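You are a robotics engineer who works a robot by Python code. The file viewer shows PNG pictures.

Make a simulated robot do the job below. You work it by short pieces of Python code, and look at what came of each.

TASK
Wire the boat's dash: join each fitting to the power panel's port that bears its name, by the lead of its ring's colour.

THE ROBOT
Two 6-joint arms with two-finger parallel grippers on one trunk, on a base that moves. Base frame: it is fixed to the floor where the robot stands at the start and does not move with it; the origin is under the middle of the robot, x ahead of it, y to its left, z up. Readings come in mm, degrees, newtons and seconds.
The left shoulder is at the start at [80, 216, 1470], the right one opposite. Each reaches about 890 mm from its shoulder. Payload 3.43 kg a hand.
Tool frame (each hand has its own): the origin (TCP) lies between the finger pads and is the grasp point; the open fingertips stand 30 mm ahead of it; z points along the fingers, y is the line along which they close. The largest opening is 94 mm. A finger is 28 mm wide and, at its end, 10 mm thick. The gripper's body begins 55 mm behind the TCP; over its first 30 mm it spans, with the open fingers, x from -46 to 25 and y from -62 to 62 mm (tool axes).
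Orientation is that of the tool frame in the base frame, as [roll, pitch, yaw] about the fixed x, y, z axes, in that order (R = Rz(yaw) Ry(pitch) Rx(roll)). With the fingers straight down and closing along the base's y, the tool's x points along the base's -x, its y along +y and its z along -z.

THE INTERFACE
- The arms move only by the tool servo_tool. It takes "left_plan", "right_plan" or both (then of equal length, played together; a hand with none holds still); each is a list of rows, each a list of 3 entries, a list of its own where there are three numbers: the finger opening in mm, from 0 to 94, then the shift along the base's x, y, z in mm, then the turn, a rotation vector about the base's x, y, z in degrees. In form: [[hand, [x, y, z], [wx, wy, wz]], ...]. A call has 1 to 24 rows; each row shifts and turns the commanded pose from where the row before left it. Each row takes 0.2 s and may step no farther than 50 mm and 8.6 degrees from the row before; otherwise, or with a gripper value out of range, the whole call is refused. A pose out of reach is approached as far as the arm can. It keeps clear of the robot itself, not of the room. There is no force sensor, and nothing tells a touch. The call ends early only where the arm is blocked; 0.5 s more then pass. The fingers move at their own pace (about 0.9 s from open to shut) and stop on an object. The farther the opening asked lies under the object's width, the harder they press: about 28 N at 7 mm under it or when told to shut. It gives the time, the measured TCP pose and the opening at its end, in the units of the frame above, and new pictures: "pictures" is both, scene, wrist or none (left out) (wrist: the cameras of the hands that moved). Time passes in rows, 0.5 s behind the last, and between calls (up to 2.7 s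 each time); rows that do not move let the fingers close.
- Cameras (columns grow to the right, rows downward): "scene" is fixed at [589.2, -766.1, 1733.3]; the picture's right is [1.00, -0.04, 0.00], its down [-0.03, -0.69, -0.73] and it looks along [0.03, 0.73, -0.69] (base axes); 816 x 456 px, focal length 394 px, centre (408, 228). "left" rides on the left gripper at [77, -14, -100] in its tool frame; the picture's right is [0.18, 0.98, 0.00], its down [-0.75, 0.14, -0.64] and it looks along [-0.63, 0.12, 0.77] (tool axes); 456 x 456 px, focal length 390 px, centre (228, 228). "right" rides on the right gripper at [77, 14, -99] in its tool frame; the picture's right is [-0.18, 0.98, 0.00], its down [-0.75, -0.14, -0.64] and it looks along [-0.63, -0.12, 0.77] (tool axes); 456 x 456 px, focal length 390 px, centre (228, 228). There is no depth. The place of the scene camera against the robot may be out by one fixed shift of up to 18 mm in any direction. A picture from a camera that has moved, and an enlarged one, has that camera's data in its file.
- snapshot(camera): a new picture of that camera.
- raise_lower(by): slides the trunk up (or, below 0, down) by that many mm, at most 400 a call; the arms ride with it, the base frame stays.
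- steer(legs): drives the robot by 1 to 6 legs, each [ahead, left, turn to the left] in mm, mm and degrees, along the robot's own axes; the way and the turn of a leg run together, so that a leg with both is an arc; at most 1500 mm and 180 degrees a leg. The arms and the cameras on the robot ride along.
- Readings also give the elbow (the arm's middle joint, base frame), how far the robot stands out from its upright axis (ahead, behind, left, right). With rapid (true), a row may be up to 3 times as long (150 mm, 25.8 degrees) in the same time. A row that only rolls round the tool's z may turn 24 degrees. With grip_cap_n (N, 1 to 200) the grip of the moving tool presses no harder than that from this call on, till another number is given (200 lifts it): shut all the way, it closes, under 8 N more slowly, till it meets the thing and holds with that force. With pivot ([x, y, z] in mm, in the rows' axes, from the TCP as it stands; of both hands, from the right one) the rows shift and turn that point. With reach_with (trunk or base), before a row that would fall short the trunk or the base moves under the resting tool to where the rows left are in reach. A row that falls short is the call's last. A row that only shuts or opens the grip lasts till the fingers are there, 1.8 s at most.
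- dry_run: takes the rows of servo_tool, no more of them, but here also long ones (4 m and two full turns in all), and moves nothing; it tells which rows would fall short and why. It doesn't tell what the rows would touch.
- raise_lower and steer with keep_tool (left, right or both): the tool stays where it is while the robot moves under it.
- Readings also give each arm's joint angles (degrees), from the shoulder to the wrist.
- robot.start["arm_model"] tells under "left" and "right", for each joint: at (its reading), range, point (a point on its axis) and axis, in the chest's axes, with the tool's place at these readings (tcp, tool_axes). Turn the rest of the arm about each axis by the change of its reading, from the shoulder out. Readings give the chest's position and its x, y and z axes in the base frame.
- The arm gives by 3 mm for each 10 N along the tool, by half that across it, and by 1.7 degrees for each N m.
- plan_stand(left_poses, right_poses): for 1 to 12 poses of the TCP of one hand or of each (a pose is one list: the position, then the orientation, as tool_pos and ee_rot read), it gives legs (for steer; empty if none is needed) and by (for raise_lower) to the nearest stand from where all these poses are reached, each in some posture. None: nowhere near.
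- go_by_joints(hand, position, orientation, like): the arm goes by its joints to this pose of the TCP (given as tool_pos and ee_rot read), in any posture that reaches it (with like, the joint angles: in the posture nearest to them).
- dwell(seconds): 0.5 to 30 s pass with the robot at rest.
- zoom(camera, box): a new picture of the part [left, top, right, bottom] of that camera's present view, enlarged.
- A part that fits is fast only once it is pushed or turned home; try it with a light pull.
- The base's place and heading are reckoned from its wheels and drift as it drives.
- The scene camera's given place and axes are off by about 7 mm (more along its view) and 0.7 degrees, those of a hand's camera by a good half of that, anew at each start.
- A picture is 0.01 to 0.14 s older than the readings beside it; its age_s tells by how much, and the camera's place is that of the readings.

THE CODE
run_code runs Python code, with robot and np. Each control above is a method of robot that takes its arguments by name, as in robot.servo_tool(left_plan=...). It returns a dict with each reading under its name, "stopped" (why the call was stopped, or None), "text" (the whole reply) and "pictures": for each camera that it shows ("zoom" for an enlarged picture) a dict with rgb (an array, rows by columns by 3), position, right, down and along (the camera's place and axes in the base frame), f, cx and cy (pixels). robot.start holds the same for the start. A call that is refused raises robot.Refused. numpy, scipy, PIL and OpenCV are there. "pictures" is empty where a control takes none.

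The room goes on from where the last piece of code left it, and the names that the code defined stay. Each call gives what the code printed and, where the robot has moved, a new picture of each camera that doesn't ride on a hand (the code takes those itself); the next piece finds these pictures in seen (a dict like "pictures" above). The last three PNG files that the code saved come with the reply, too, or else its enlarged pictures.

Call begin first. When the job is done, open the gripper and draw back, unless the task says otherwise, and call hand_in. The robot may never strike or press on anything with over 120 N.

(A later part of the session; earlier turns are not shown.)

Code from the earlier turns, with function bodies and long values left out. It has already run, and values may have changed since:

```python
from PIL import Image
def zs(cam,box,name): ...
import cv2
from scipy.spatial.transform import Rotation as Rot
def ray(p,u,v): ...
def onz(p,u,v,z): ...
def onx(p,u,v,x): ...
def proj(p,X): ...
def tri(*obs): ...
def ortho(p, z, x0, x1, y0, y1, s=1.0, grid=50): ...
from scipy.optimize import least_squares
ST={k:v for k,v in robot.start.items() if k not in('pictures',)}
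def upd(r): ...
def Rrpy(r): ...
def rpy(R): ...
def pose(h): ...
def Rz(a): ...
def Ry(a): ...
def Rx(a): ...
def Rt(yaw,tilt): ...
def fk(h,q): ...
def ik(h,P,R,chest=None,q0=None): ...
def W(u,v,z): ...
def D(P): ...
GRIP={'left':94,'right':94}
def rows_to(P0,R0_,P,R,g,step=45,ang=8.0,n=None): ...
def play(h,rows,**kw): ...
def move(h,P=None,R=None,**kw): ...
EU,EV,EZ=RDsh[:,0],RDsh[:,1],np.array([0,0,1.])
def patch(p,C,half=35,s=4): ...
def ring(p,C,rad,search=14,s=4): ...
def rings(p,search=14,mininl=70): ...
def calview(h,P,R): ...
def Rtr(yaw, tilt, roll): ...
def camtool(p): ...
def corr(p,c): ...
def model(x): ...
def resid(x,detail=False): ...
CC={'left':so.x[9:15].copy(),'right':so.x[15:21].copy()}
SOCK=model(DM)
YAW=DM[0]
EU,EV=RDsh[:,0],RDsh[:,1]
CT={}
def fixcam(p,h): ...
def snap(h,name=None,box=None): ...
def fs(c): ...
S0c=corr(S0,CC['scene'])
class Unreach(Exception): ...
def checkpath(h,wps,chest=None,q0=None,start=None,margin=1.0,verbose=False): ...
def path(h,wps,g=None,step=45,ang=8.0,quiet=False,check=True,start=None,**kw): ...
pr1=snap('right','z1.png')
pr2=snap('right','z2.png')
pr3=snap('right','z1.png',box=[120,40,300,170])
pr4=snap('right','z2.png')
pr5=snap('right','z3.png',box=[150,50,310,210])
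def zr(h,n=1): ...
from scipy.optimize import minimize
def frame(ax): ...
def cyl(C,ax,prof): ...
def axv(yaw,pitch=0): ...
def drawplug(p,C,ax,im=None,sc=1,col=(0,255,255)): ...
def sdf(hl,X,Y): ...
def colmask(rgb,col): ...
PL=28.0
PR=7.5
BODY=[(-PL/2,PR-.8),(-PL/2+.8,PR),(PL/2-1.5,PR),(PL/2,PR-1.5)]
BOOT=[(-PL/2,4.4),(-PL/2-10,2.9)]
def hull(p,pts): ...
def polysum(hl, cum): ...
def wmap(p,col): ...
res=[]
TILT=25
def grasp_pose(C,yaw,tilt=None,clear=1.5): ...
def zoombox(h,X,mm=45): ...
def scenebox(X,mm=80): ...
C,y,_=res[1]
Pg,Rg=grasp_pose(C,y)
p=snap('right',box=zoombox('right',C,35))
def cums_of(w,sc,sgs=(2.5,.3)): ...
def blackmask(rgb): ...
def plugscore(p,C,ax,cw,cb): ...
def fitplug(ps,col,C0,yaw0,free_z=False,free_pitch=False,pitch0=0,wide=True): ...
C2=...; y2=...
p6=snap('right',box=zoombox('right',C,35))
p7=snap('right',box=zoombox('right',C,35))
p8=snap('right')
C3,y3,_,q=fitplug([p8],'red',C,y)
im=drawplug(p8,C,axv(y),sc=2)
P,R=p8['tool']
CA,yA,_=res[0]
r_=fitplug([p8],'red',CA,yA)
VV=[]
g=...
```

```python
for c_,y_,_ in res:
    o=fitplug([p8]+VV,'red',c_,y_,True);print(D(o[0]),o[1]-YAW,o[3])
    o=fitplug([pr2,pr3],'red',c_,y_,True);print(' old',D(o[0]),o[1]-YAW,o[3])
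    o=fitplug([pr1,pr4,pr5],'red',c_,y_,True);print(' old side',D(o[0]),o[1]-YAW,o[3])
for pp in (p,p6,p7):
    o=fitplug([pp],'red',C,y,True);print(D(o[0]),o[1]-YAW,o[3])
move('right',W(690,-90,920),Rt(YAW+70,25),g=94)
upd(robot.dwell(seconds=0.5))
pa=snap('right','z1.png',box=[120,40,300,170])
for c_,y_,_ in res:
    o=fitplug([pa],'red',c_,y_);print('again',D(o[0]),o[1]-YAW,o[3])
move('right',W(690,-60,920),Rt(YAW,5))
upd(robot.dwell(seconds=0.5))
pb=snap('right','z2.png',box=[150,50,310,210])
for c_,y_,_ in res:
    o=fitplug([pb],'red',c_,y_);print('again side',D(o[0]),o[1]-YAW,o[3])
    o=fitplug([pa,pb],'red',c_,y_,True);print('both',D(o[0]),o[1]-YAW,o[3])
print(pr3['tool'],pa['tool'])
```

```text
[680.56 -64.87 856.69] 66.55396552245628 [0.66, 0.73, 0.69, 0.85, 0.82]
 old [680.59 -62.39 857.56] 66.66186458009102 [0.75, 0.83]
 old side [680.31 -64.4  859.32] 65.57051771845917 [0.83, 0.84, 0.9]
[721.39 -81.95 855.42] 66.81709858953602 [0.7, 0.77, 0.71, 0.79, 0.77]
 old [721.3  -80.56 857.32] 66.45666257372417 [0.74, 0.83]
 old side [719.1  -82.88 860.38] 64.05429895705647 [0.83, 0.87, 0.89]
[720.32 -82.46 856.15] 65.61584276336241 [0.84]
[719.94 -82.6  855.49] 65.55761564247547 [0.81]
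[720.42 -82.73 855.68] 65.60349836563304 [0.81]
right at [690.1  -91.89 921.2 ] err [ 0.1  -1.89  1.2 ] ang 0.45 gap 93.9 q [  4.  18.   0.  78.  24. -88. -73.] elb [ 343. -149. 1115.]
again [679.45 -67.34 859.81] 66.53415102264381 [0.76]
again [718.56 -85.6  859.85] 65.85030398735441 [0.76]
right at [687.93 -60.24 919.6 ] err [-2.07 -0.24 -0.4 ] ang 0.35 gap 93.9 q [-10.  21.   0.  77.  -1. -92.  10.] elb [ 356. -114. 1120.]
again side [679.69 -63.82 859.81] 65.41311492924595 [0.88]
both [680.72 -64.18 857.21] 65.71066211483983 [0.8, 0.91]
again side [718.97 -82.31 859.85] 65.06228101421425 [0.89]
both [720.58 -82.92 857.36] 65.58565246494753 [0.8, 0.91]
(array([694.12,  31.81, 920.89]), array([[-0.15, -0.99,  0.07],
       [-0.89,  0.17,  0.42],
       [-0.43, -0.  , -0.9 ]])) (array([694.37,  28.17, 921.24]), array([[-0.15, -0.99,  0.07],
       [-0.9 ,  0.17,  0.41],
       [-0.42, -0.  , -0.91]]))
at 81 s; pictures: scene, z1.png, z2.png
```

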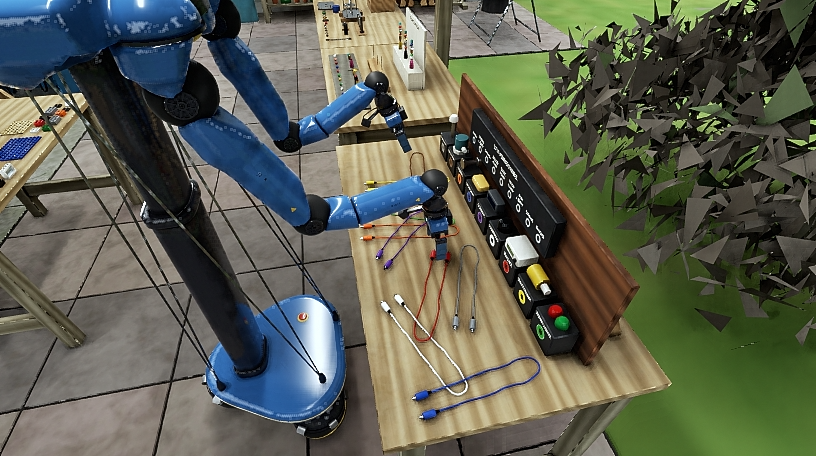

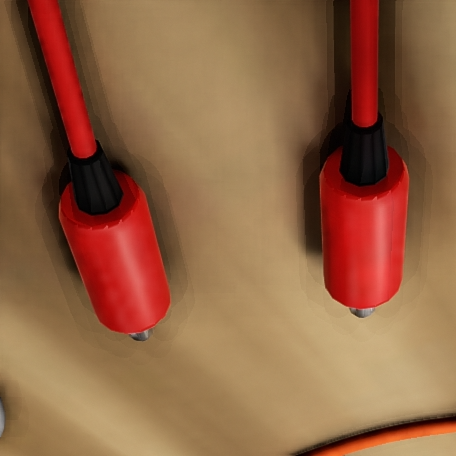

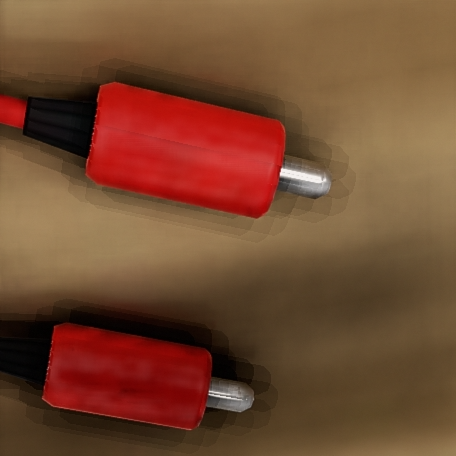

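```python
ZP=857.3;ZT=ZP-PR
EST={}
def raw(h): return np.array(ST[h+'_tool_pos'],float),Rrpy(ST[h+'_ee_rot'])
def reset(hs=('left','right')):
    for h in hs: EST[h]=[*raw(h),1]
reset()
def pose(h): return EST[h][0].copy(),EST[h][1].copy()
def blend(h,P,R):
    e=EST[h];d=P-e[0];w=Rot.from_matrix(R@e[1].T).as_rotvec()
    if np.linalg.norm(d)>7 or np.degrees(np.linalg.norm(w))>2.5:
        print('  est reset',h,D(d),np.degrees(w));EST[h]=[P,R,1];return
    e[2]+=1;k=max(1/e[2],0.15)
    e[0]=e[0]+k*d;e[1]=Rot.from_rotvec(k*w).as_matrix()@e[1]
def play(h,rows,learn=True,**kw):
    r=None
    for i in range(0,len(rows),24):
        r=upd(robot.servo_tool(**{h+'_plan':rows[i:i+24]},**kw))
        e=EST[h];L=0
        for g,dp,w in rows[i:i+24]:
            e[0]=e[0]+dp;e[1]=Rot.from_rotvec(np.radians(w)).as_matrix()@e[1];L+=np.linalg.norm(dp)+3*np.linalg.norm(w)
        if r.get('stopped'): reset([h]);break
        if learn and L>8: blend(h,*raw(h))
    GRIP[h]=rows[-1][0]
    return r
def path(h,wps,g=None,step=45,ang=8.0,quiet=False,check=True,hold=0,**kw):
    if check:
        ok,msg,_=checkpath(h,wps)
        if not ok: raise Unreach(msg)
    P0,R0_=pose(h);rows=[]
    if g is None: g=GRIP[h]
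    for P,R in wps:
        if P is None: P=P0
        if R is None: R=R0_
        rows+=rows_to(P0,R0_,P,R,g,step,ang); P0,R0_=np.array(P,float),R
    rows+=[[float(g),[0,0,0],[0,0,0]]]*hold
    r=play(h,rows,**kw)
    p,rr=raw(h)
    e=D(p-P0); ea=np.degrees(Rot.from_matrix(rr@R0_.T).magnitude())
    if not quiet or np.linalg.norm(e)>4 or ea>1.5: print(h,'at',D(p),'err',e,'ang %.2f'%ea,'gap',ST[h+'_finger_gap'],'q',np.round(ST[h+'_joint angles']))
    if np.linalg.norm(e)>15 or ea>6 or r.get('stopped'):
        print(r['text']); raise Unreach('fell short')
    return r
def grip(h,g,n=2,**kw):
    play(h,[[float(g),[0,0,0],[0,0,0]]]*n,**kw);return ST[h+'_finger_gap']
def fixcam(p,h):
    if h!='scene':
        P,R=pose(h);t,Rc=CT[h];p=dict(p)
        p['position']=P+R@t;p['right'],p['down'],p['along']=(R@Rc).T;p['tool']=(P,R)
    p=corr(p,CC[h]);p['hand']=h
    return p
C=W(720.4,-82.7,ZP);y=YAW+65.6
Pg,Rg=grasp_pose(C,y)
move('right',Pg+[0,0,70],Rg,g=36)
for dz in (45,25,8):
    move('right',Pg+[0,0,dz],Rg,hold=1)
    pp=snap('right',box=zoombox('right',C,35))
    o=fitplug([pp],'red',C,y);o2=fitplug([pp],'red',C,y,True);print(dz,D(o[0]),o[1]-YAW,o[3],D(o2[0]),o2[3])
Image.fromarray(drawplug(pp,o[0],axv(o[1]))).save('z1.png')
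```

```text
right at [713.06 -94.7  953.7 ] err [-1.41  1.09 -0.71] ang 0.32 gap 36.1 q [  4.  21.   0.  79.  23. -90. -68.]
right at [713.96 -96.48 929.3 ] err [-0.5  -0.7  -0.11] ang 0.29 gap 36.1 q [  4.  21.   0.  74.  24. -87. -69.]
45 [720.83 -82.32 857.3 ] 65.57334429292862 [0.84] [721.08 -81.87 856.76] [0.84]
right at [712.95 -97.62 909.4 ] err [-1.51 -1.84 -0.01] ang 0.19 gap 36.1 q [  4.  21.   0.  70.  24. -83. -71.]
25 [721.29 -82.56 857.3 ] 65.45295093471691 [0.82] [721.58 -82.04 856.78] [0.83]
right at [713.94 -95.46 890.8 ] err [-0.53  0.32 -1.61] ang 0.19 gap 36.1 q [  4.  22.   0.  66.  24. -80. -72.]
8 [720.16 -83.84 857.3 ] 65.34073107737808 [0.79] [721.03 -82.32 856.  ] [0.81]
at 86 s; pictures: scene, z1.png
```

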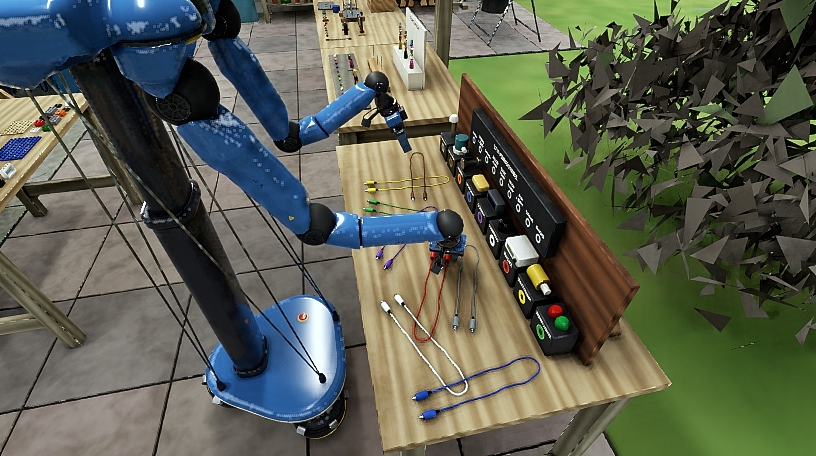

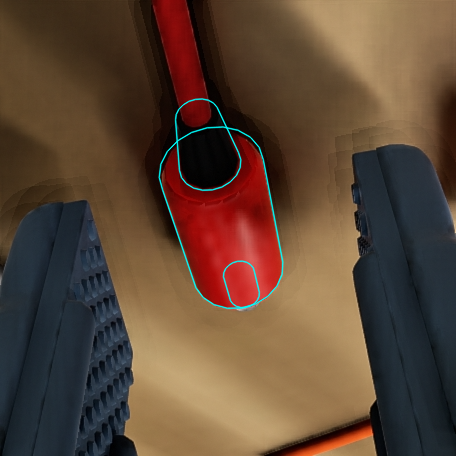

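```python
C=W(721,-82.3,856.7);y=YAW+65.4;ZP=856.9;ZT=ZP-PR
Pg,Rg=grasp_pose(C,y)
move('right',Pg,Rg,g=30,step=5,hold=1)
BOX={'right':zoombox('right',C+axv(y)*8,30)}
g0=snap('right',box=BOX['right'])
print('gap',grip('right',0,1),grip('right',0,2))
g1=snap('right',box=BOX['right'])
move('right',Pg+[0,0,45],Rg,step=15,hold=1)
g2=snap('right',box=BOX['right'])
def intool(p,X): P,R=p['tool'];return R.T@(X-P)
Ct=intool(g0,C);axt=g0['tool'][1].T@axv(y);print(Ct,axt)
ims=[]
for g_ in(g0,g1,g2):
    P,R=g_['tool'];ims.append(drawplug(g_,P+R@Ct,R@axt))
Image.fromarray(np.hstack(ims)).save('z1.png')
```

```text
right at [714.48 -94.13 883.4 ] err [-0.54  1.23 -0.61] ang 0.36 gap 30.5 q [  4.  22.   0.  65.  24. -78. -72.]
gap 13.6 13.6
right at [714.42 -95.04 929.  ] err [-0.6   0.33 -0.01] ang 0.12 gap 13.6 q [  4.  21.   0.  74.  23. -86. -69.]
[-1.4  -0.18 30.66] [-0.91  0.    0.42]
at 89 s; pictures: scene, z1.png
```

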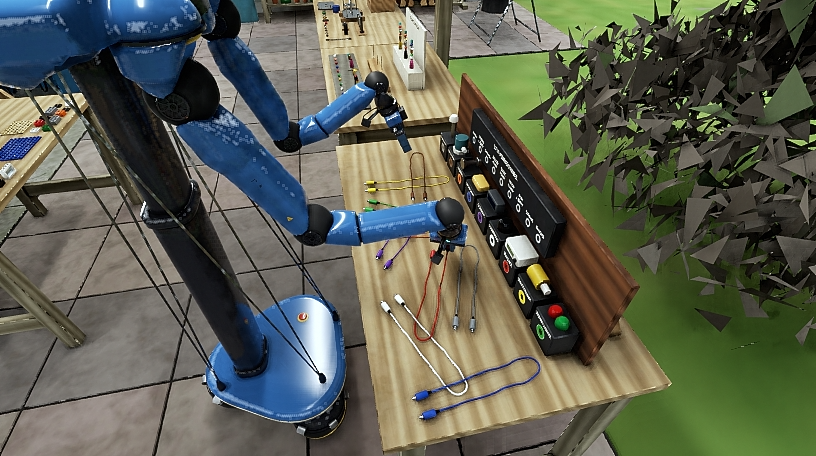

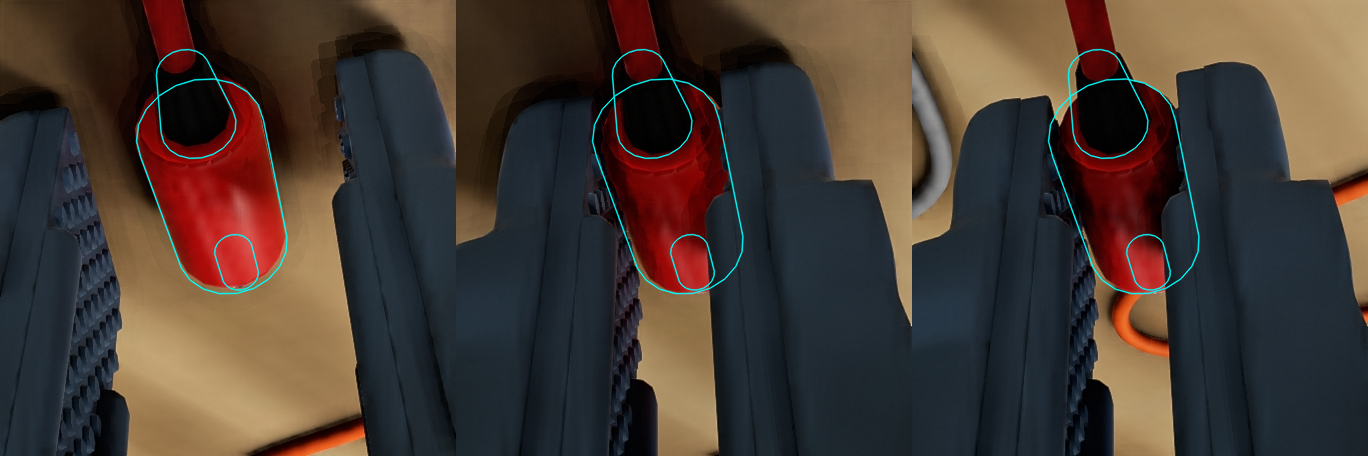

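```python
HOLD={'right':(np.array([-1.4,0,30.66]),np.array([-np.cos(np.radians(25)),0,np.sin(np.radians(25))]))}
def ins_pose(h,S,gap,tilt=None,dv=0,dz=0):
    # gap: distance of the plug body's front face from the socket face
    Ct,axt=HOLD[h];R=Rt(YAW,np.degrees(np.arctan2(axt[2],-axt[0])))
    return S-EU*(gap+PL/2)+EV*dv+EZ*dz-R@Ct,R
P,R=ins_pose('right',SOCK['F7'],33)
path('right',[(P-EU*30+[0,0,15],R),(P,R)],hold=1)
pp=snap('right')
Pt,Rt_=pp['tool'];Ct,axt=HOLD['right']
Image.fromarray(drawplug(pp,Pt+Rt_@Ct,Rt_@axt,sc=2)).save('z1.png')
for k,r in rings(pp,search=6,mininl=0).items(): print(k,D(r['X']-SOCK[k]),r['r'],r['inl'])
sp=snap('scene',box=scenebox(SOCK['F7']-EU*30))
Image.fromarray(drawplug(sp,Pt+Rt_@Ct,Rt_@axt)).save('z2.png')
```

```text
right at [ 799.94 -182.31  920.1 ] err [-0.48 -0.31  0.74] ang 0.59 gap 13.6 q [  4.  28.   0.  62.   2. -65.  -4.]
F8 [ 0.    0.28 -2.44] 18.152265586808348 90
at 92 s; pictures: scene, z1.png, z2.png
```

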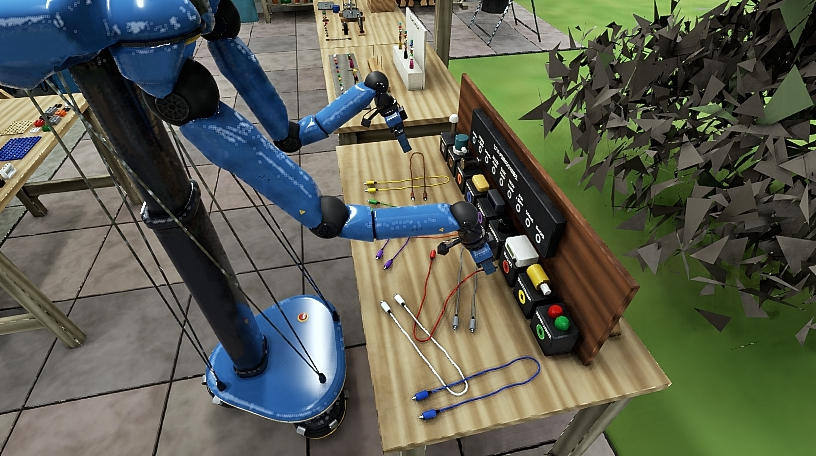

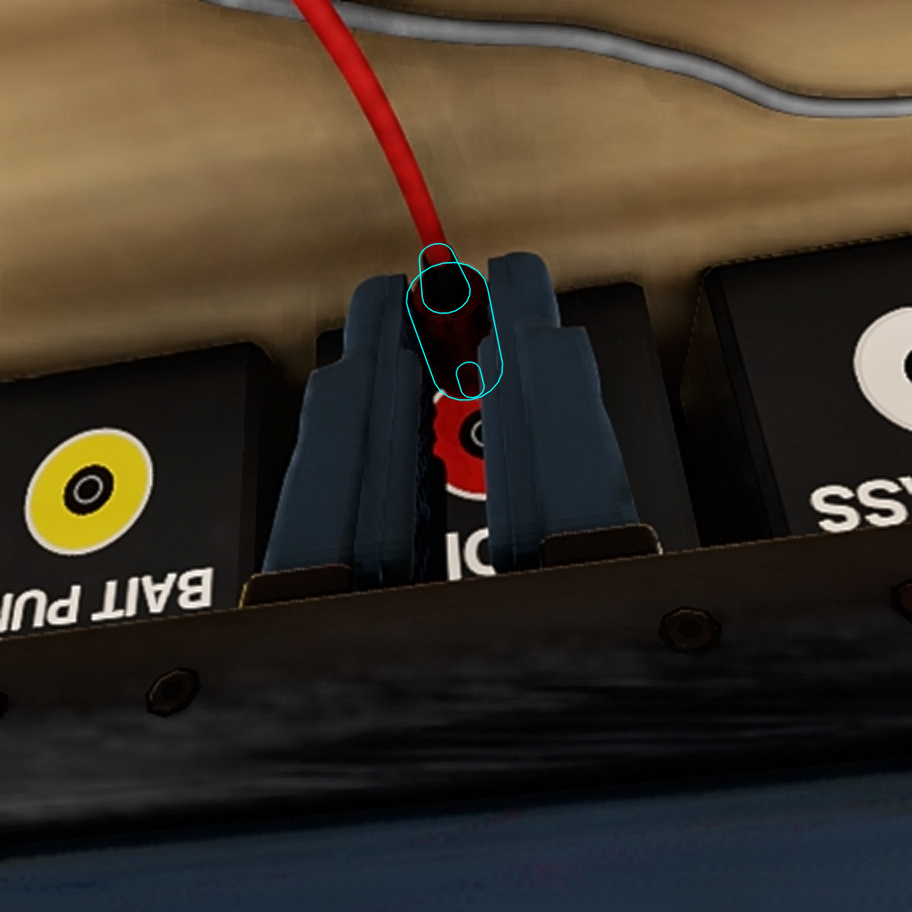

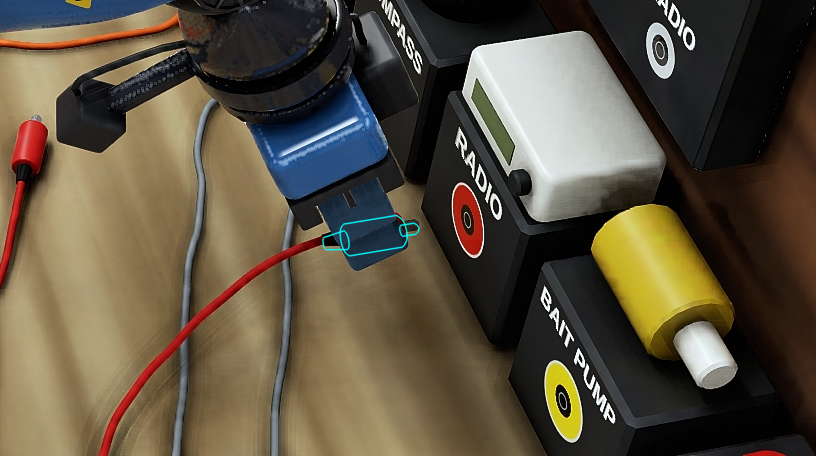

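```python
RAD={'F':18.2,'P':12.2}
def register(ps,search=7,mininl=60,verbose=True,prior=3.0,skip=()):
    obs=[]
    for p in ps:
        for k,r in rings(p,search,mininl).items():
            if k in skip or abs(r['r']-RAD[k[0]])>1.2: continue
            dep=(r['X']-p['position'])@p['along'];obs.append((p,k,r,dep))
    def f(t):
        out=[]
        for p,k,r,dep in obs:
            X=SOCK[k]+t;sc=p['f']/dep
            out+=list((proj(p,X)-r['uv'])/sc/0.15)
            d2=(X-p['position'])@p['along']
            out.append((r['r']*d2/dep-RAD[k[0]])/(0.07 if r['inl']>84 else .3))
        return np.r_[out,t/prior]
    s=least_squares(f,np.zeros(3),loss='soft_l1',f_scale=2)
    if verbose: print('reg',[(k,r['inl'],round(r['r'],2)) for p,k,r,d in obs],'->',D(s.x),'res',s.fun[:-3].round(1))
    return s.x,len(obs)
h='right';P,R=ins_pose(h,SOCK['F7'],33)
move(h,P+EV*54,R,hold=1,learn=False);pa=snap(h,'z1.png');t1,_=register([pa])
move(h,P-EV*54,R,hold=1,learn=False);pb=snap(h,'z2.png');t2,_=register([pb])
t=(t1+t2)/2
P,R=ins_pose(h,SOCK['F7']+t,13)
move(h,P,R,hold=1,learn=False,step=20)
Pt,Rt_=pose(h);Ct,axt=HOLD[h]
pp=snap(h,box=zoombox(h,SOCK['F7']-EU*15,30))
im=drawplug(pp,Pt+Rt_@Ct,Rt_@axt)
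sp=snap('scene',box=scenebox(SOCK['F7']-EU*30))
Image.fromarray(np.hstack([im,sp['rgb']])).save('z3.png')
```

```text
right at [ 800.57 -128.31  918.9 ] err [ 0.15 -0.31 -0.46] ang 0.24 gap 13.6 q [ -1.  28.   0.  62.  -1. -65.   2.]
reg [('F6', 90, np.float64(18.25))] -> [-0.53  0.49 -1.28] res [-0.  0. -0.]
right at [ 801.46 -236.18  918.7 ] err [ 1.05 -0.18 -0.66] ang 0.24 gap 13.6 q [ 11.  29.   0.  60.   5. -64. -11.]
reg [('F7', 90, np.float64(18.22))] -> [-0.26  0.56 -1.79] res [-0.   0.  -0.1]
right at [ 819.89 -181.44  918.6 ] err [-0.13  0.03  0.78] ang 0.24 gap 13.6 q [  4.  32.   0.  54.   2. -61.  -5.]
at 95 s; pictures: scene, z1.png, z2.png, z3.png
```

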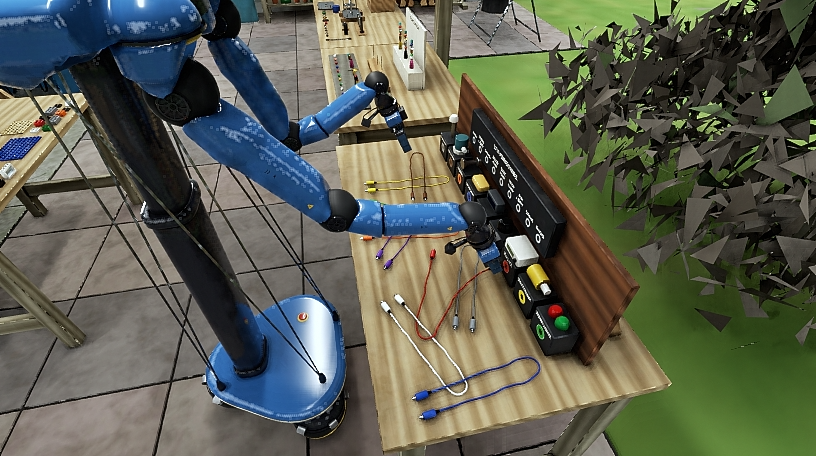

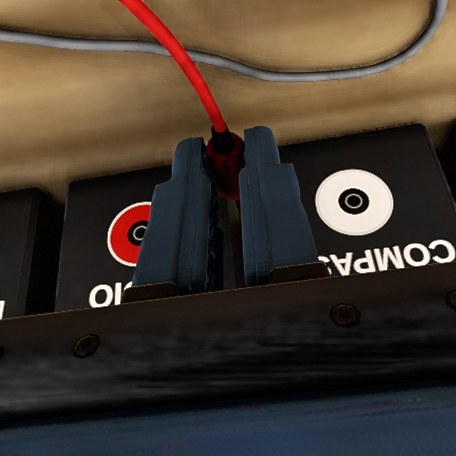

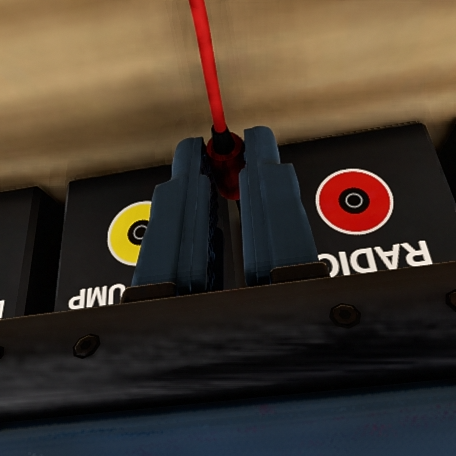

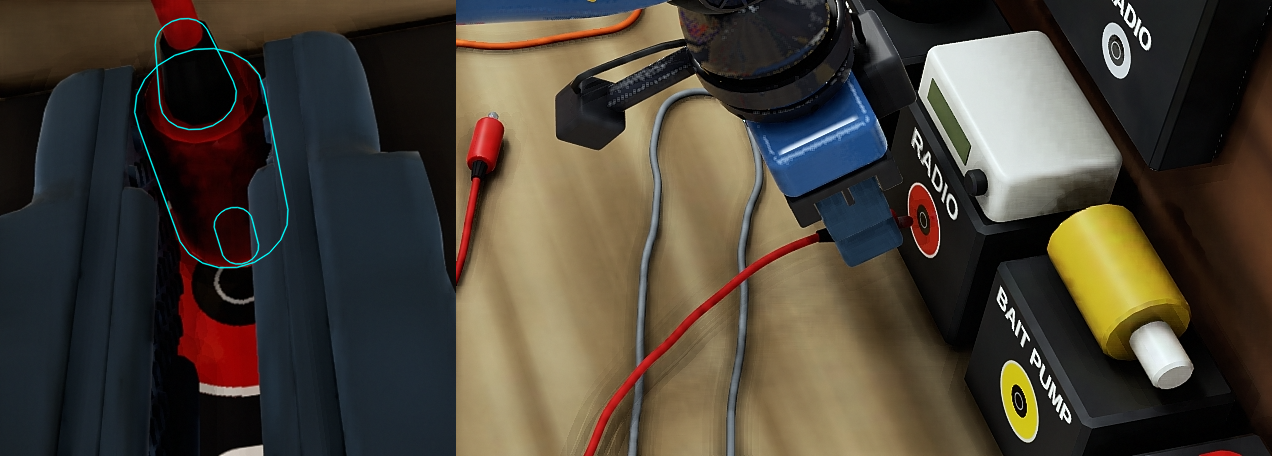

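```python
def sidez(X,name=None):
    uv=proj(S0c,X);p=snap('scene',box=[uv[0]-68,uv[1]-38,uv[0]+68,uv[1]+38]);c=proj(p,X).astype(int)
    im=p['rgb'][max(0,c[1]-70):c[1]+70,max(0,c[0]-110):c[0]+50]
    im=cv2.resize(im,None,fx=2.5,fy=2.5,interpolation=cv2.INTER_CUBIC)
    return (255*(im/255.)**.7).astype(np.uint8)
S=SOCK['F7']+t;ims=[sidez(S)];ims2=[]
for gap in (8,4,0):
    P,R=ins_pose(h,S,gap)
    move(h,P,R,hold=1,learn=False,step=2.5)
    ims.append(sidez(S));pp=snap(h);ims2.append(snap(h,box=BOX[h])['rgb'])
    register([pp],mininl=50)
Image.fromarray(np.hstack(ims)).save('z1.png');Image.fromarray(np.hstack(ims2)).save('z2.png')
```

```text
right at [ 823.68 -181.8   918.  ] err [-1.34 -0.33  0.18] ang 0.24 gap 13.6 q [  4.  33.   0.  53.   2. -61.  -5.]
reg [('F8', 56, np.float64(18.12))] -> [ 0.35  0.3  -0.58] res [-0.   0.  -0.1]
right at [ 826.77 -182.14  917.5 ] err [-2.25 -0.67 -0.32] ang 0.40 gap 13.6 q [  4.  34.   0.  51.   2. -60.  -4.]
reg [('F8', 53, np.float64(17.89))] -> [ 1.63  0.94 -0.79] res [-0.   0.  -0.4]
right at [ 828.81 -182.09  918.9 ] err [-4.21 -0.62  1.08] ang 0.56 gap 13.6 q [  4.  35.   0.  49.   2. -60.  -4.]
reg [] -> [0. 0. 0.] res []
at 99 s; pictures: scene, z1.png, z2.png
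```

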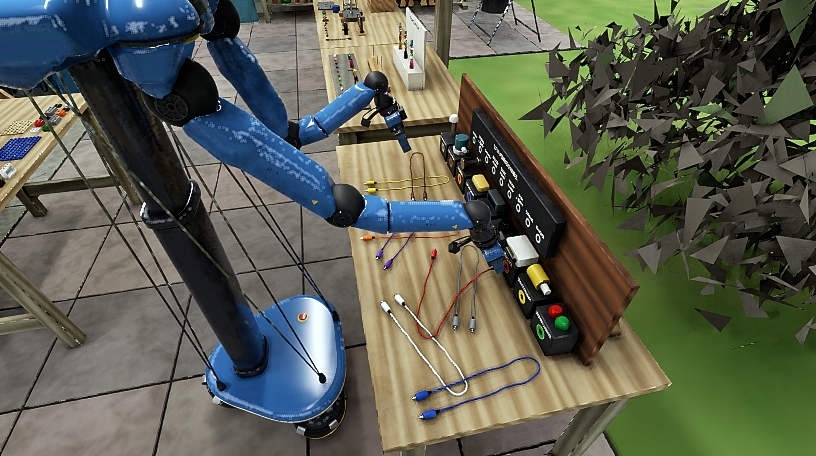

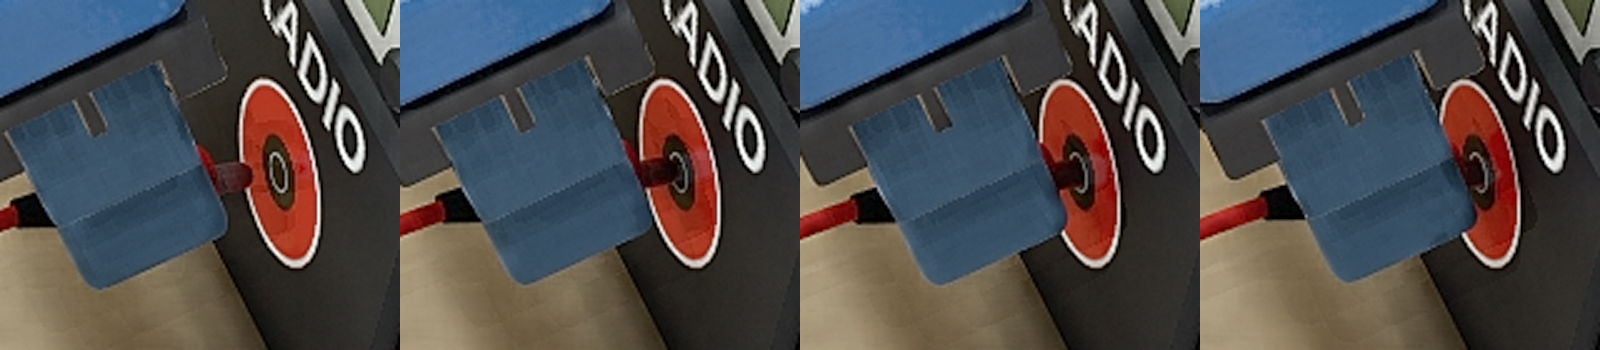

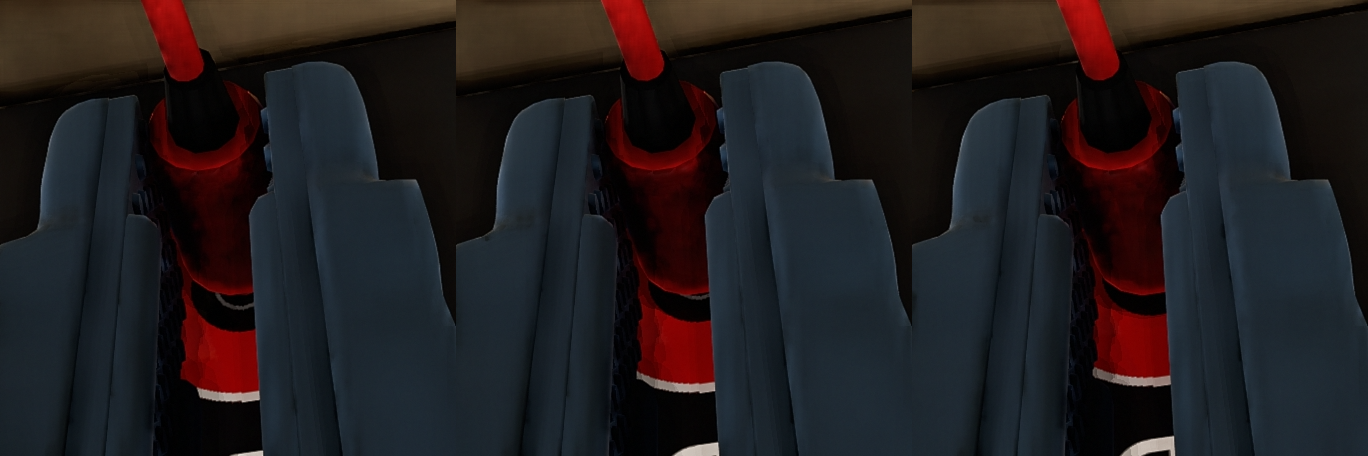

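```python
ims=[];ims2=[]
for gap in (-2,-4):
    P,R=ins_pose(h,S,gap)
    move(h,P,R,hold=2,learn=False,step=2.5)
    ims.append(sidez(S));ims2.append(snap(h,box=BOX[h])['rgb'])
Image.fromarray(np.hstack(ims)).save('z1.png');Image.fromarray(np.hstack(ims2)).save('z2.png')
```

```text
right at [ 829.53 -182.01  918.7 ] err [-5.49 -0.54  0.88] ang 0.72 gap 13.6 q [  4.  36.   0.  49.   2. -60.  -4.]
right at [ 832.15 -183.28  919.  ] err [-4.87 -1.81  1.18] ang 0.68 gap 13.6 q [  4.  36.   0.  48.   2. -59.  -4.]
at 100 s; pictures: scene, z1.png, z2.png
```

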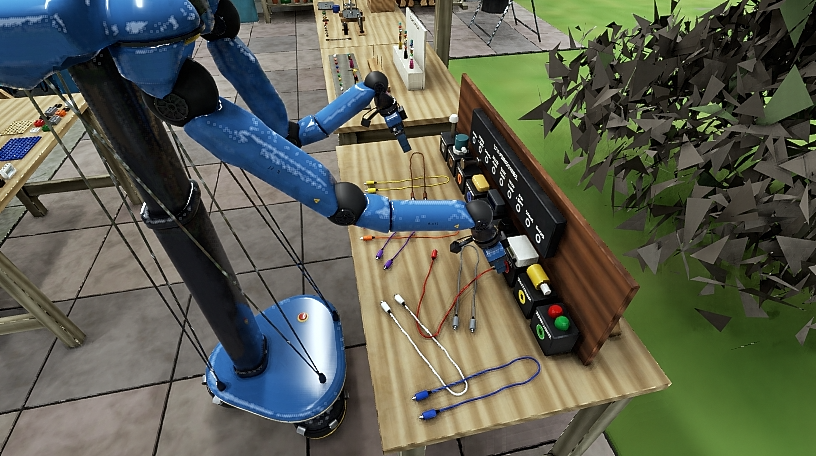

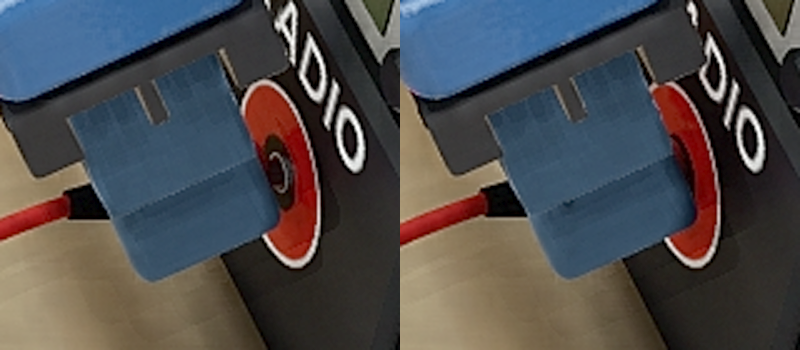

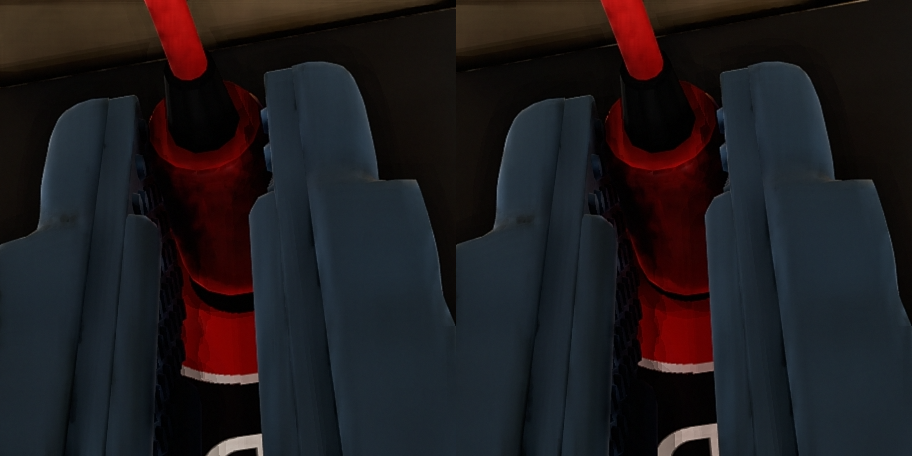

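```python
ims=[];ims2=[]
for gap in (-5.5,0,2):
    P,R=ins_pose(h,S,gap)
    move(h,P,R,hold=2,learn=False,step=2.5)
    ims.append(sidez(S));ims2.append(snap(h,box=BOX[h])['rgb'])
Image.fromarray(np.hstack(ims)).save('z1.png');Image.fromarray(np.hstack(ims2)).save('z2.png')
```

```text
right at [ 834.09 -182.1   918.8 ] err [-4.44 -0.63  0.98] ang 0.68 gap 13.6 q [  4.  36.   0.  47.   2. -59.  -4.]
right at [ 833.79 -182.05  918.5 ] err [ 0.77 -0.58  0.68] ang 0.38 gap 13.6 q [  4.  36.   0.  49.   2. -59.  -4.]
right at [ 833.69 -182.03  918.3 ] err [ 2.67 -0.56  0.48] ang 0.48 gap 13.6 q [  4.  35.   0.  49.   2. -59.  -4.]
at 103 s; pictures: scene, z1.png, z2.png
```

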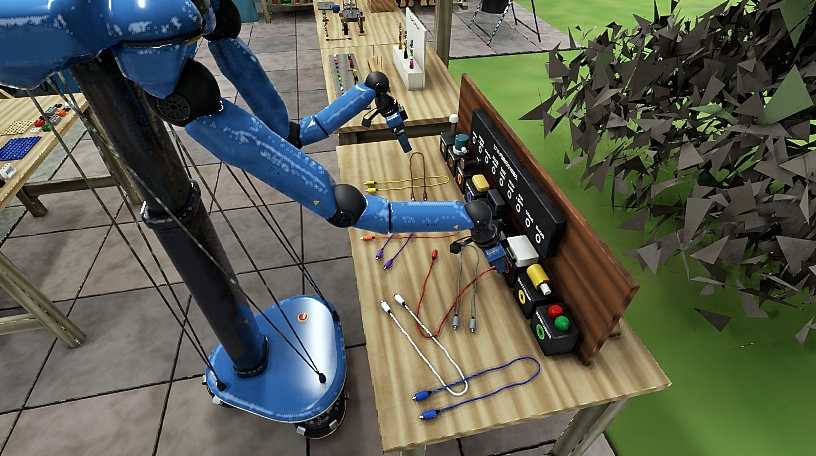

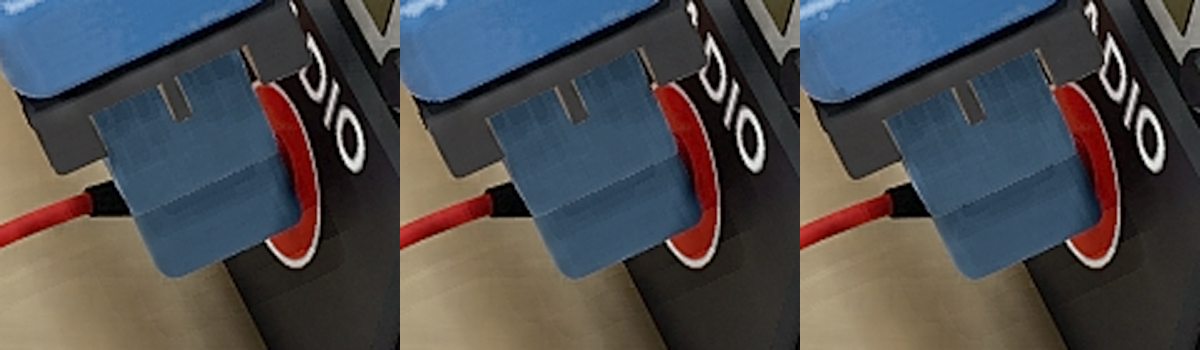

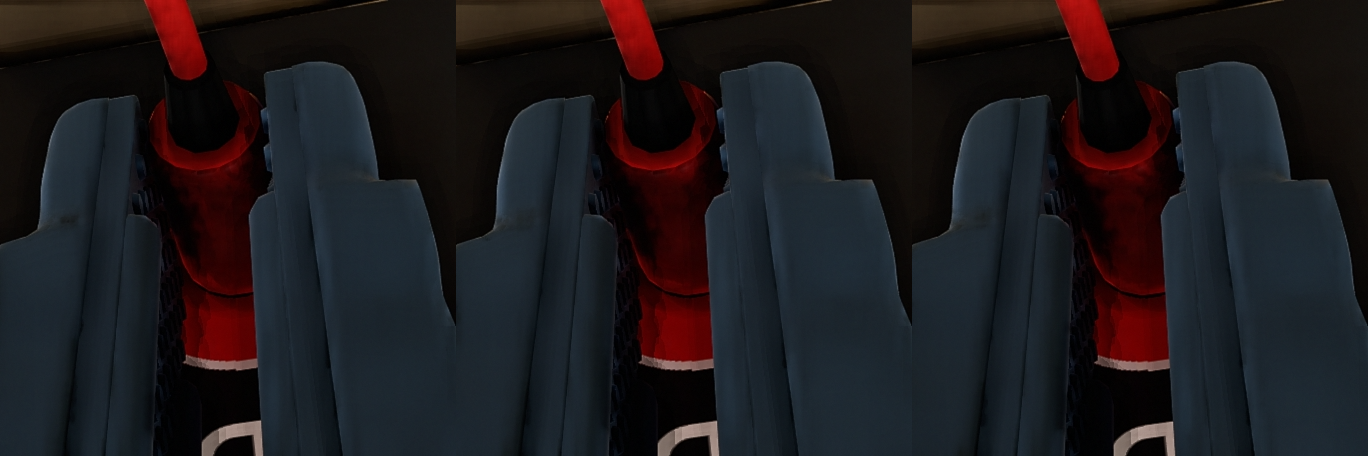

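```python
ims2=[]
for gap in (-7.5,-1):
    P,R=ins_pose(h,S,gap)
    move(h,P,R,hold=2,learn=False,step=2.5)
    ims2.append(snap(h,box=BOX[h])['rgb'])
print(grip(h,30,1))
P,R=pose(h)
move(h,P-R[:,2]*25-EU*5,R,step=10)
move(h,P-R[:,2]*60-EU*30,R,hold=1)
ims2.append(snap(h,box=zoombox(h,S-EU*15,40))['rgb'])
Image.fromarray(np.hstack(ims2)).save('z2.png')
sp=snap('scene',box=scenebox(S-EU*30))
Image.fromarray(sidez(S)).save('z1.png')
```

```text
right at [ 834.19 -182.12  918.8 ] err [-6.34 -0.64  0.98] ang 0.76 gap 13.6 q [  4.  37.   0.  46.   2. -59.  -4.]
right at [ 833.89 -182.06  918.5 ] err [-0.13 -0.59  0.68] ang 0.47 gap 13.6 q [  4.  36.   0.  48.   2. -59.  -4.]
29.5
right at [ 818.64 -181.62  940.4 ] err [ 0.18 -0.15 -0.08] ang 0.47 gap 29.5 q [  4.  31.   0.  60.   2. -66.  -4.]
right at [ 778.33 -181.06  972.4 ] err [-0.34  0.41  0.2 ] ang 0.47 gap 29.5 q [  5.  24.   0.  78.   2. -77.  -4.]
at 108 s; pictures: scene, z2.png, z1.png
```

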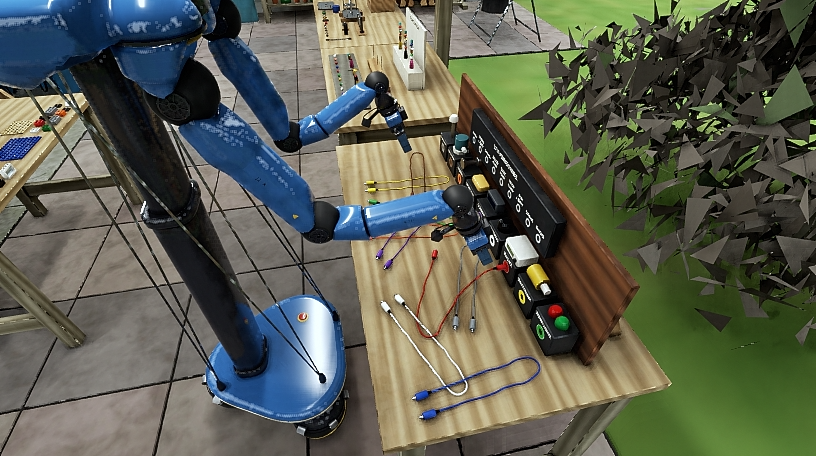

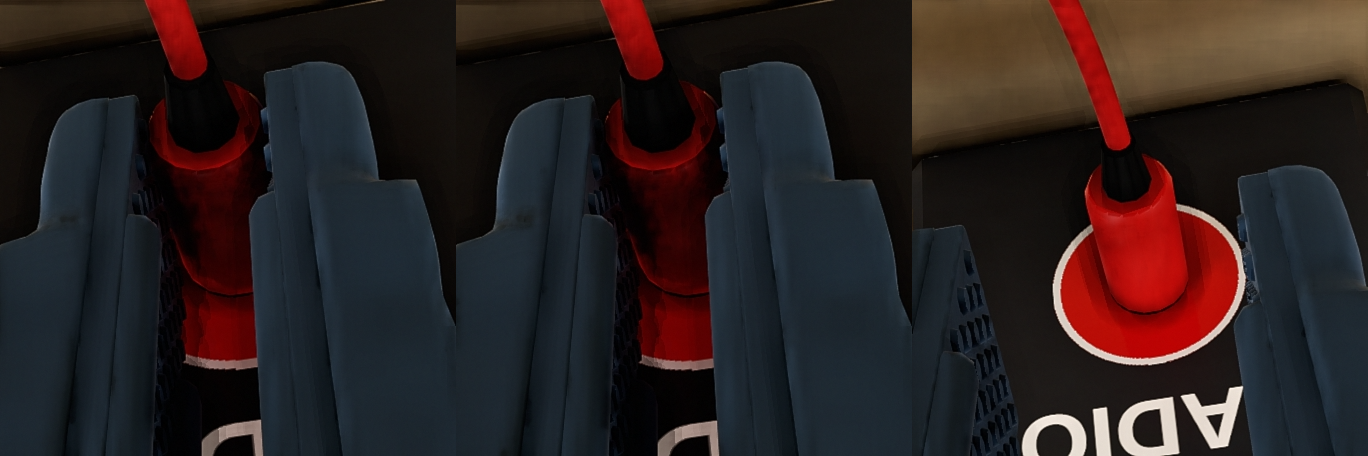

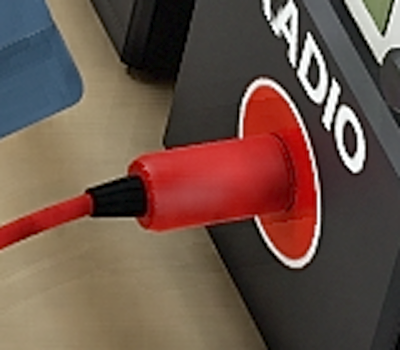

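```python
def gam(im,g=.75): return (255*(im/255.)**g).astype(np.uint8)
def mont(ims,name,hh=330):
    Image.fromarray(np.hstack([cv2.resize(i,(int(i.shape[1]*hh/i.shape[0]),hh),interpolation=cv2.INTER_AREA) for i in ims])).save(name)
def approach(h,col,C0,yaw0,g=36,via=(),dzs=(60,25)):
    C,y=np.array(C0,float),yaw0;ims=[]
    Pg,Rg=grasp_pose(C,y)
    path(h,list(via)+[(Pg+[0,0,dzs[0]],Rg)],g=g,hold=1,quiet=True)
    for i,dz in enumerate(dzs):
        if i:
            Pg,Rg=grasp_pose(C,y);move(h,Pg+[0,0,dz],Rg,hold=1,quiet=True,step=25)
        pp=snap(h,box=zoombox(h,C,40))
        C,y,_,q=fitplug([pp],col,np.r_[C[:2],ZP],y)
        o=fitplug([pp],col,C,y,True,wide=False)
        print('fit',dz,D(C),'yaw %.1f'%(y-YAW),q,'| free z',D(o[0]),o[3])
        ims.append(drawplug(pp,C,axv(y)))
    return C,y,ims
CT0=np.array([-1.4,0,30.66])
def grasp(h,col,C,y,lift=45,g=30):
    Pg,Rg=grasp_pose(C,y)
    move(h,Pg+[0,0,9],Rg,g=g,hold=1,quiet=True,step=20)
    pp=snap(h,box=zoombox(h,C,35))
    o=fitplug([pp],col,C,y,True,wide=False);o1=fitplug([pp],col,C,y,wide=False)
    print('near fit',D(o[0]),'yaw %.1f'%(o[1]-YAW),o[3],'fixed z',D(o1[0]))
    if np.linalg.norm(o1[0]-C)<4 and o1[3][0]>.45:
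        C=(o[0]+o1[0])/2 if abs(o[0][2]-ZP)<2.5 else o1[0];y=(y+o1[1])/2
    Pg,Rg=grasp_pose(C,y);Pg[2]+=C[2]-ZP
    move(h,Pg,Rg,step=5,hold=1,quiet=True,learn=False)
    BOX[h]=zoombox(h,Pg+Rg@CT0+axv(y)*8,30)
    g0=snap(h,box=BOX[h])
    Ct=intool(g0,C);Ct[1]=0;axt=np.array([-np.cos(np.radians(TILT)),0,np.sin(np.radians(TILT))])
    grip(h,0,1);gp=grip(h,0,1)
    move(h,Pg+[0,0,lift],Rg,step=15,hold=1,quiet=True)
    g2=snap(h,box=BOX[h]);print('gap',gp,ST[h+'_finger_gap'],'Ct',Ct)
    HOLD[h]=(Ct,axt)
    return [gam(drawplug(g_,g_['tool'][0]+g_['tool'][1]@Ct,g_['tool'][1]@axt)) for g_ in(g0,g2)]
sp=snap('scene',box=scenebox(W(680,-64,ZP)))
o=fitplug([sp],'red',W(680,-64,ZP),YAW+66);print(D(o[0]),o[1]-YAW,o[3])
C,y,ims=approach('right','red',o[0],o[1],via=[(W(720,-130,980),Rt(YAW+30,25))])
mont(ims+[drawplug(sp,o[0],axv(o[1]))],'z1.png')
```

```text
[686.79 -63.35 856.9 ] 65.58575400663673 [0.76]
fit 60 [685.67 -64.03 856.9 ] yaw 65.1 [0.83] | free z [686.26 -62.98 855.48] [0.84]
fit 25 [686.04 -63.72 856.9 ] yaw 64.3 [0.81] | free z [686.52 -62.9  856.06] [0.83]
at 112 s; pictures: scene, z1.png
```

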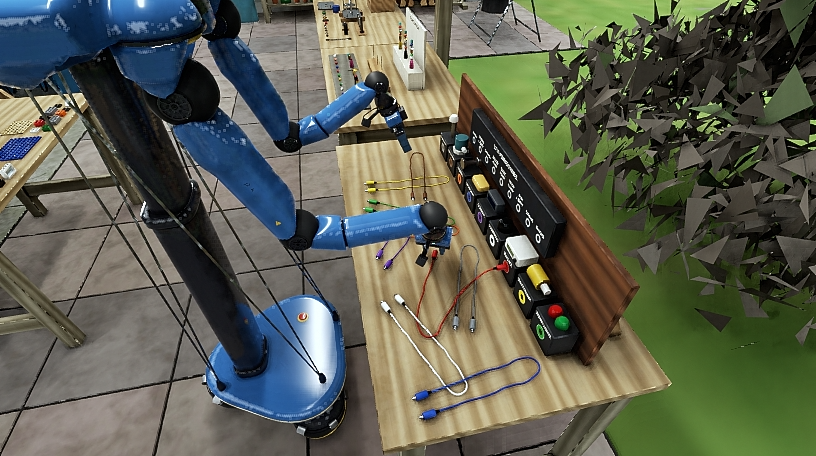

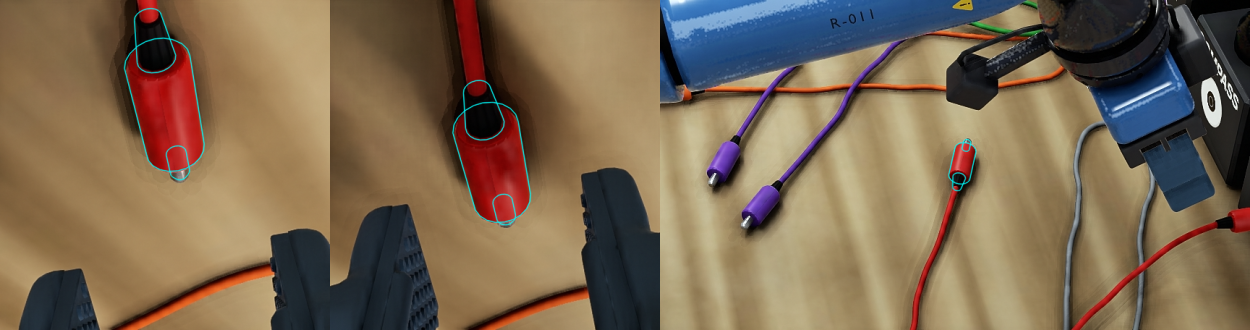

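```python
h='right'
ims=grasp(h,'red',C,y)
SIDE={'right':-1,'left':1}
def lineup(h,k,via=(),off=None,gap0=33):
    P,R=ins_pose(h,SOCK[k],gap0)
    if off is None: off=SIDE[h]*(54 if k[0]=='F' else 48)
    path(h,list(via)+[(P+EV*off-EU*30+[0,0,10],R)],quiet=True)
    move(h,P+EV*off,R,hold=1,quiet=True)
    pa=snap(h);t1,n1=register([pa])
    move(h,P,R,hold=1,learn=False,quiet=True)
    pb=snap(h);t2,n2=register([pb])
    ts=[t for t,n in((t1,n1),(t2,n2)) if n]
    t=np.mean(ts,0) if ts else None
    return t,[pa['rgb'],pb['rgb']]
t,ims2=lineup(h,'P9',via=[(W(720,-130,1000),Rt(YAW+30,25))])
mont(ims+[i[::-1,::-1] for i in ims2],'z1.png',400)
```

```text
near fit [687.16 -61.89 855.7 ] yaw 64.6 [0.82] fixed z [686.36 -63.22 856.9 ]
gap 13.3 13.3 Ct [-1.57  0.   30.64]
reg [('P9', 90, np.float64(12.15))] -> [ 0.65 -0.51 -0.76] res [ 0.   0.  -0.1]
reg [('P8', 90, np.float64(12.1))] -> [ 1.27 -0.74 -0.78] res [ 0.   0.  -0.2]
at 122 s; pictures: scene, z1.png
```

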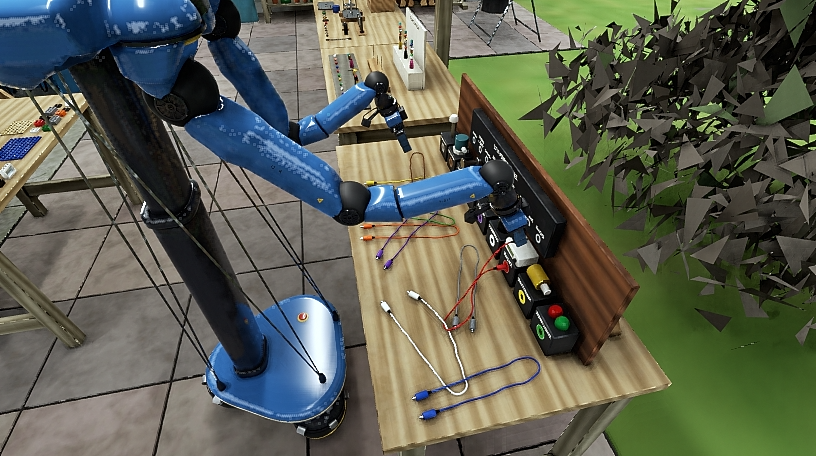

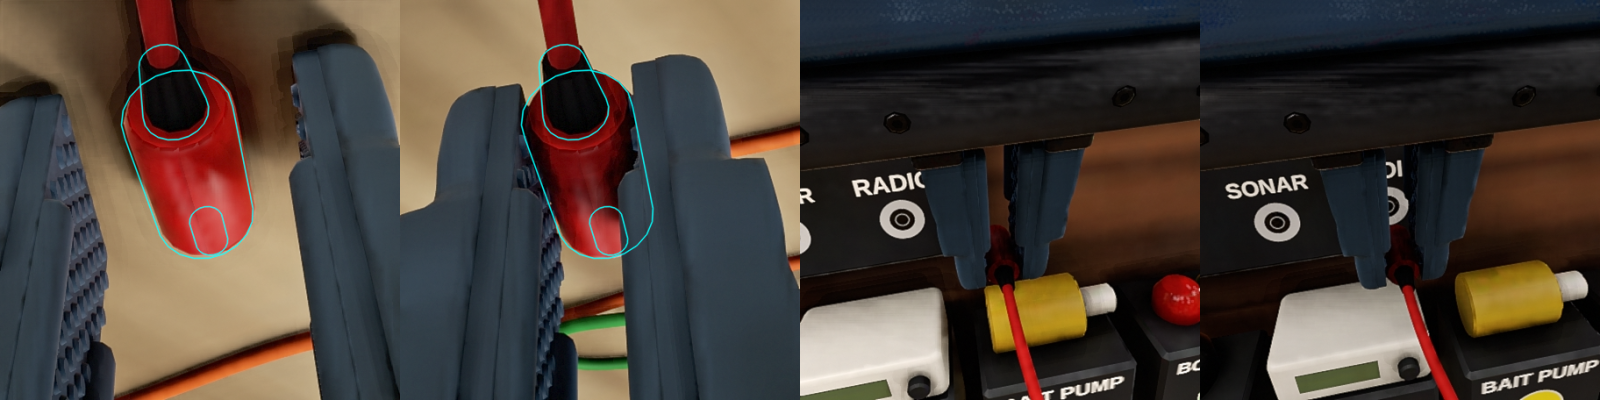

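```python
RAD['P']=12.14
t=t-EU*0.6*1+EZ*0.3
S=SOCK['P9']+t
P,R=ins_pose(h,S,13)
move(h,P,R,hold=1,learn=False,step=10)
sp=snap('scene','z1.png',box=scenebox(S-EU*30+[0,0,60],110))
mont([sidez(SOCK['P9']),gam(snap(h,box=BOX[h])['rgb'])],'z2.png')
```

```text
right at [ 870.67 -213.18 1051.6 ] err [ 0.47  1.22 -0.06] ang 0.12 gap 13.3 q [  7.  43.   0.  59.   3. -77.  -7.]
at 124 s; pictures: scene, z1.png, z2.png
```

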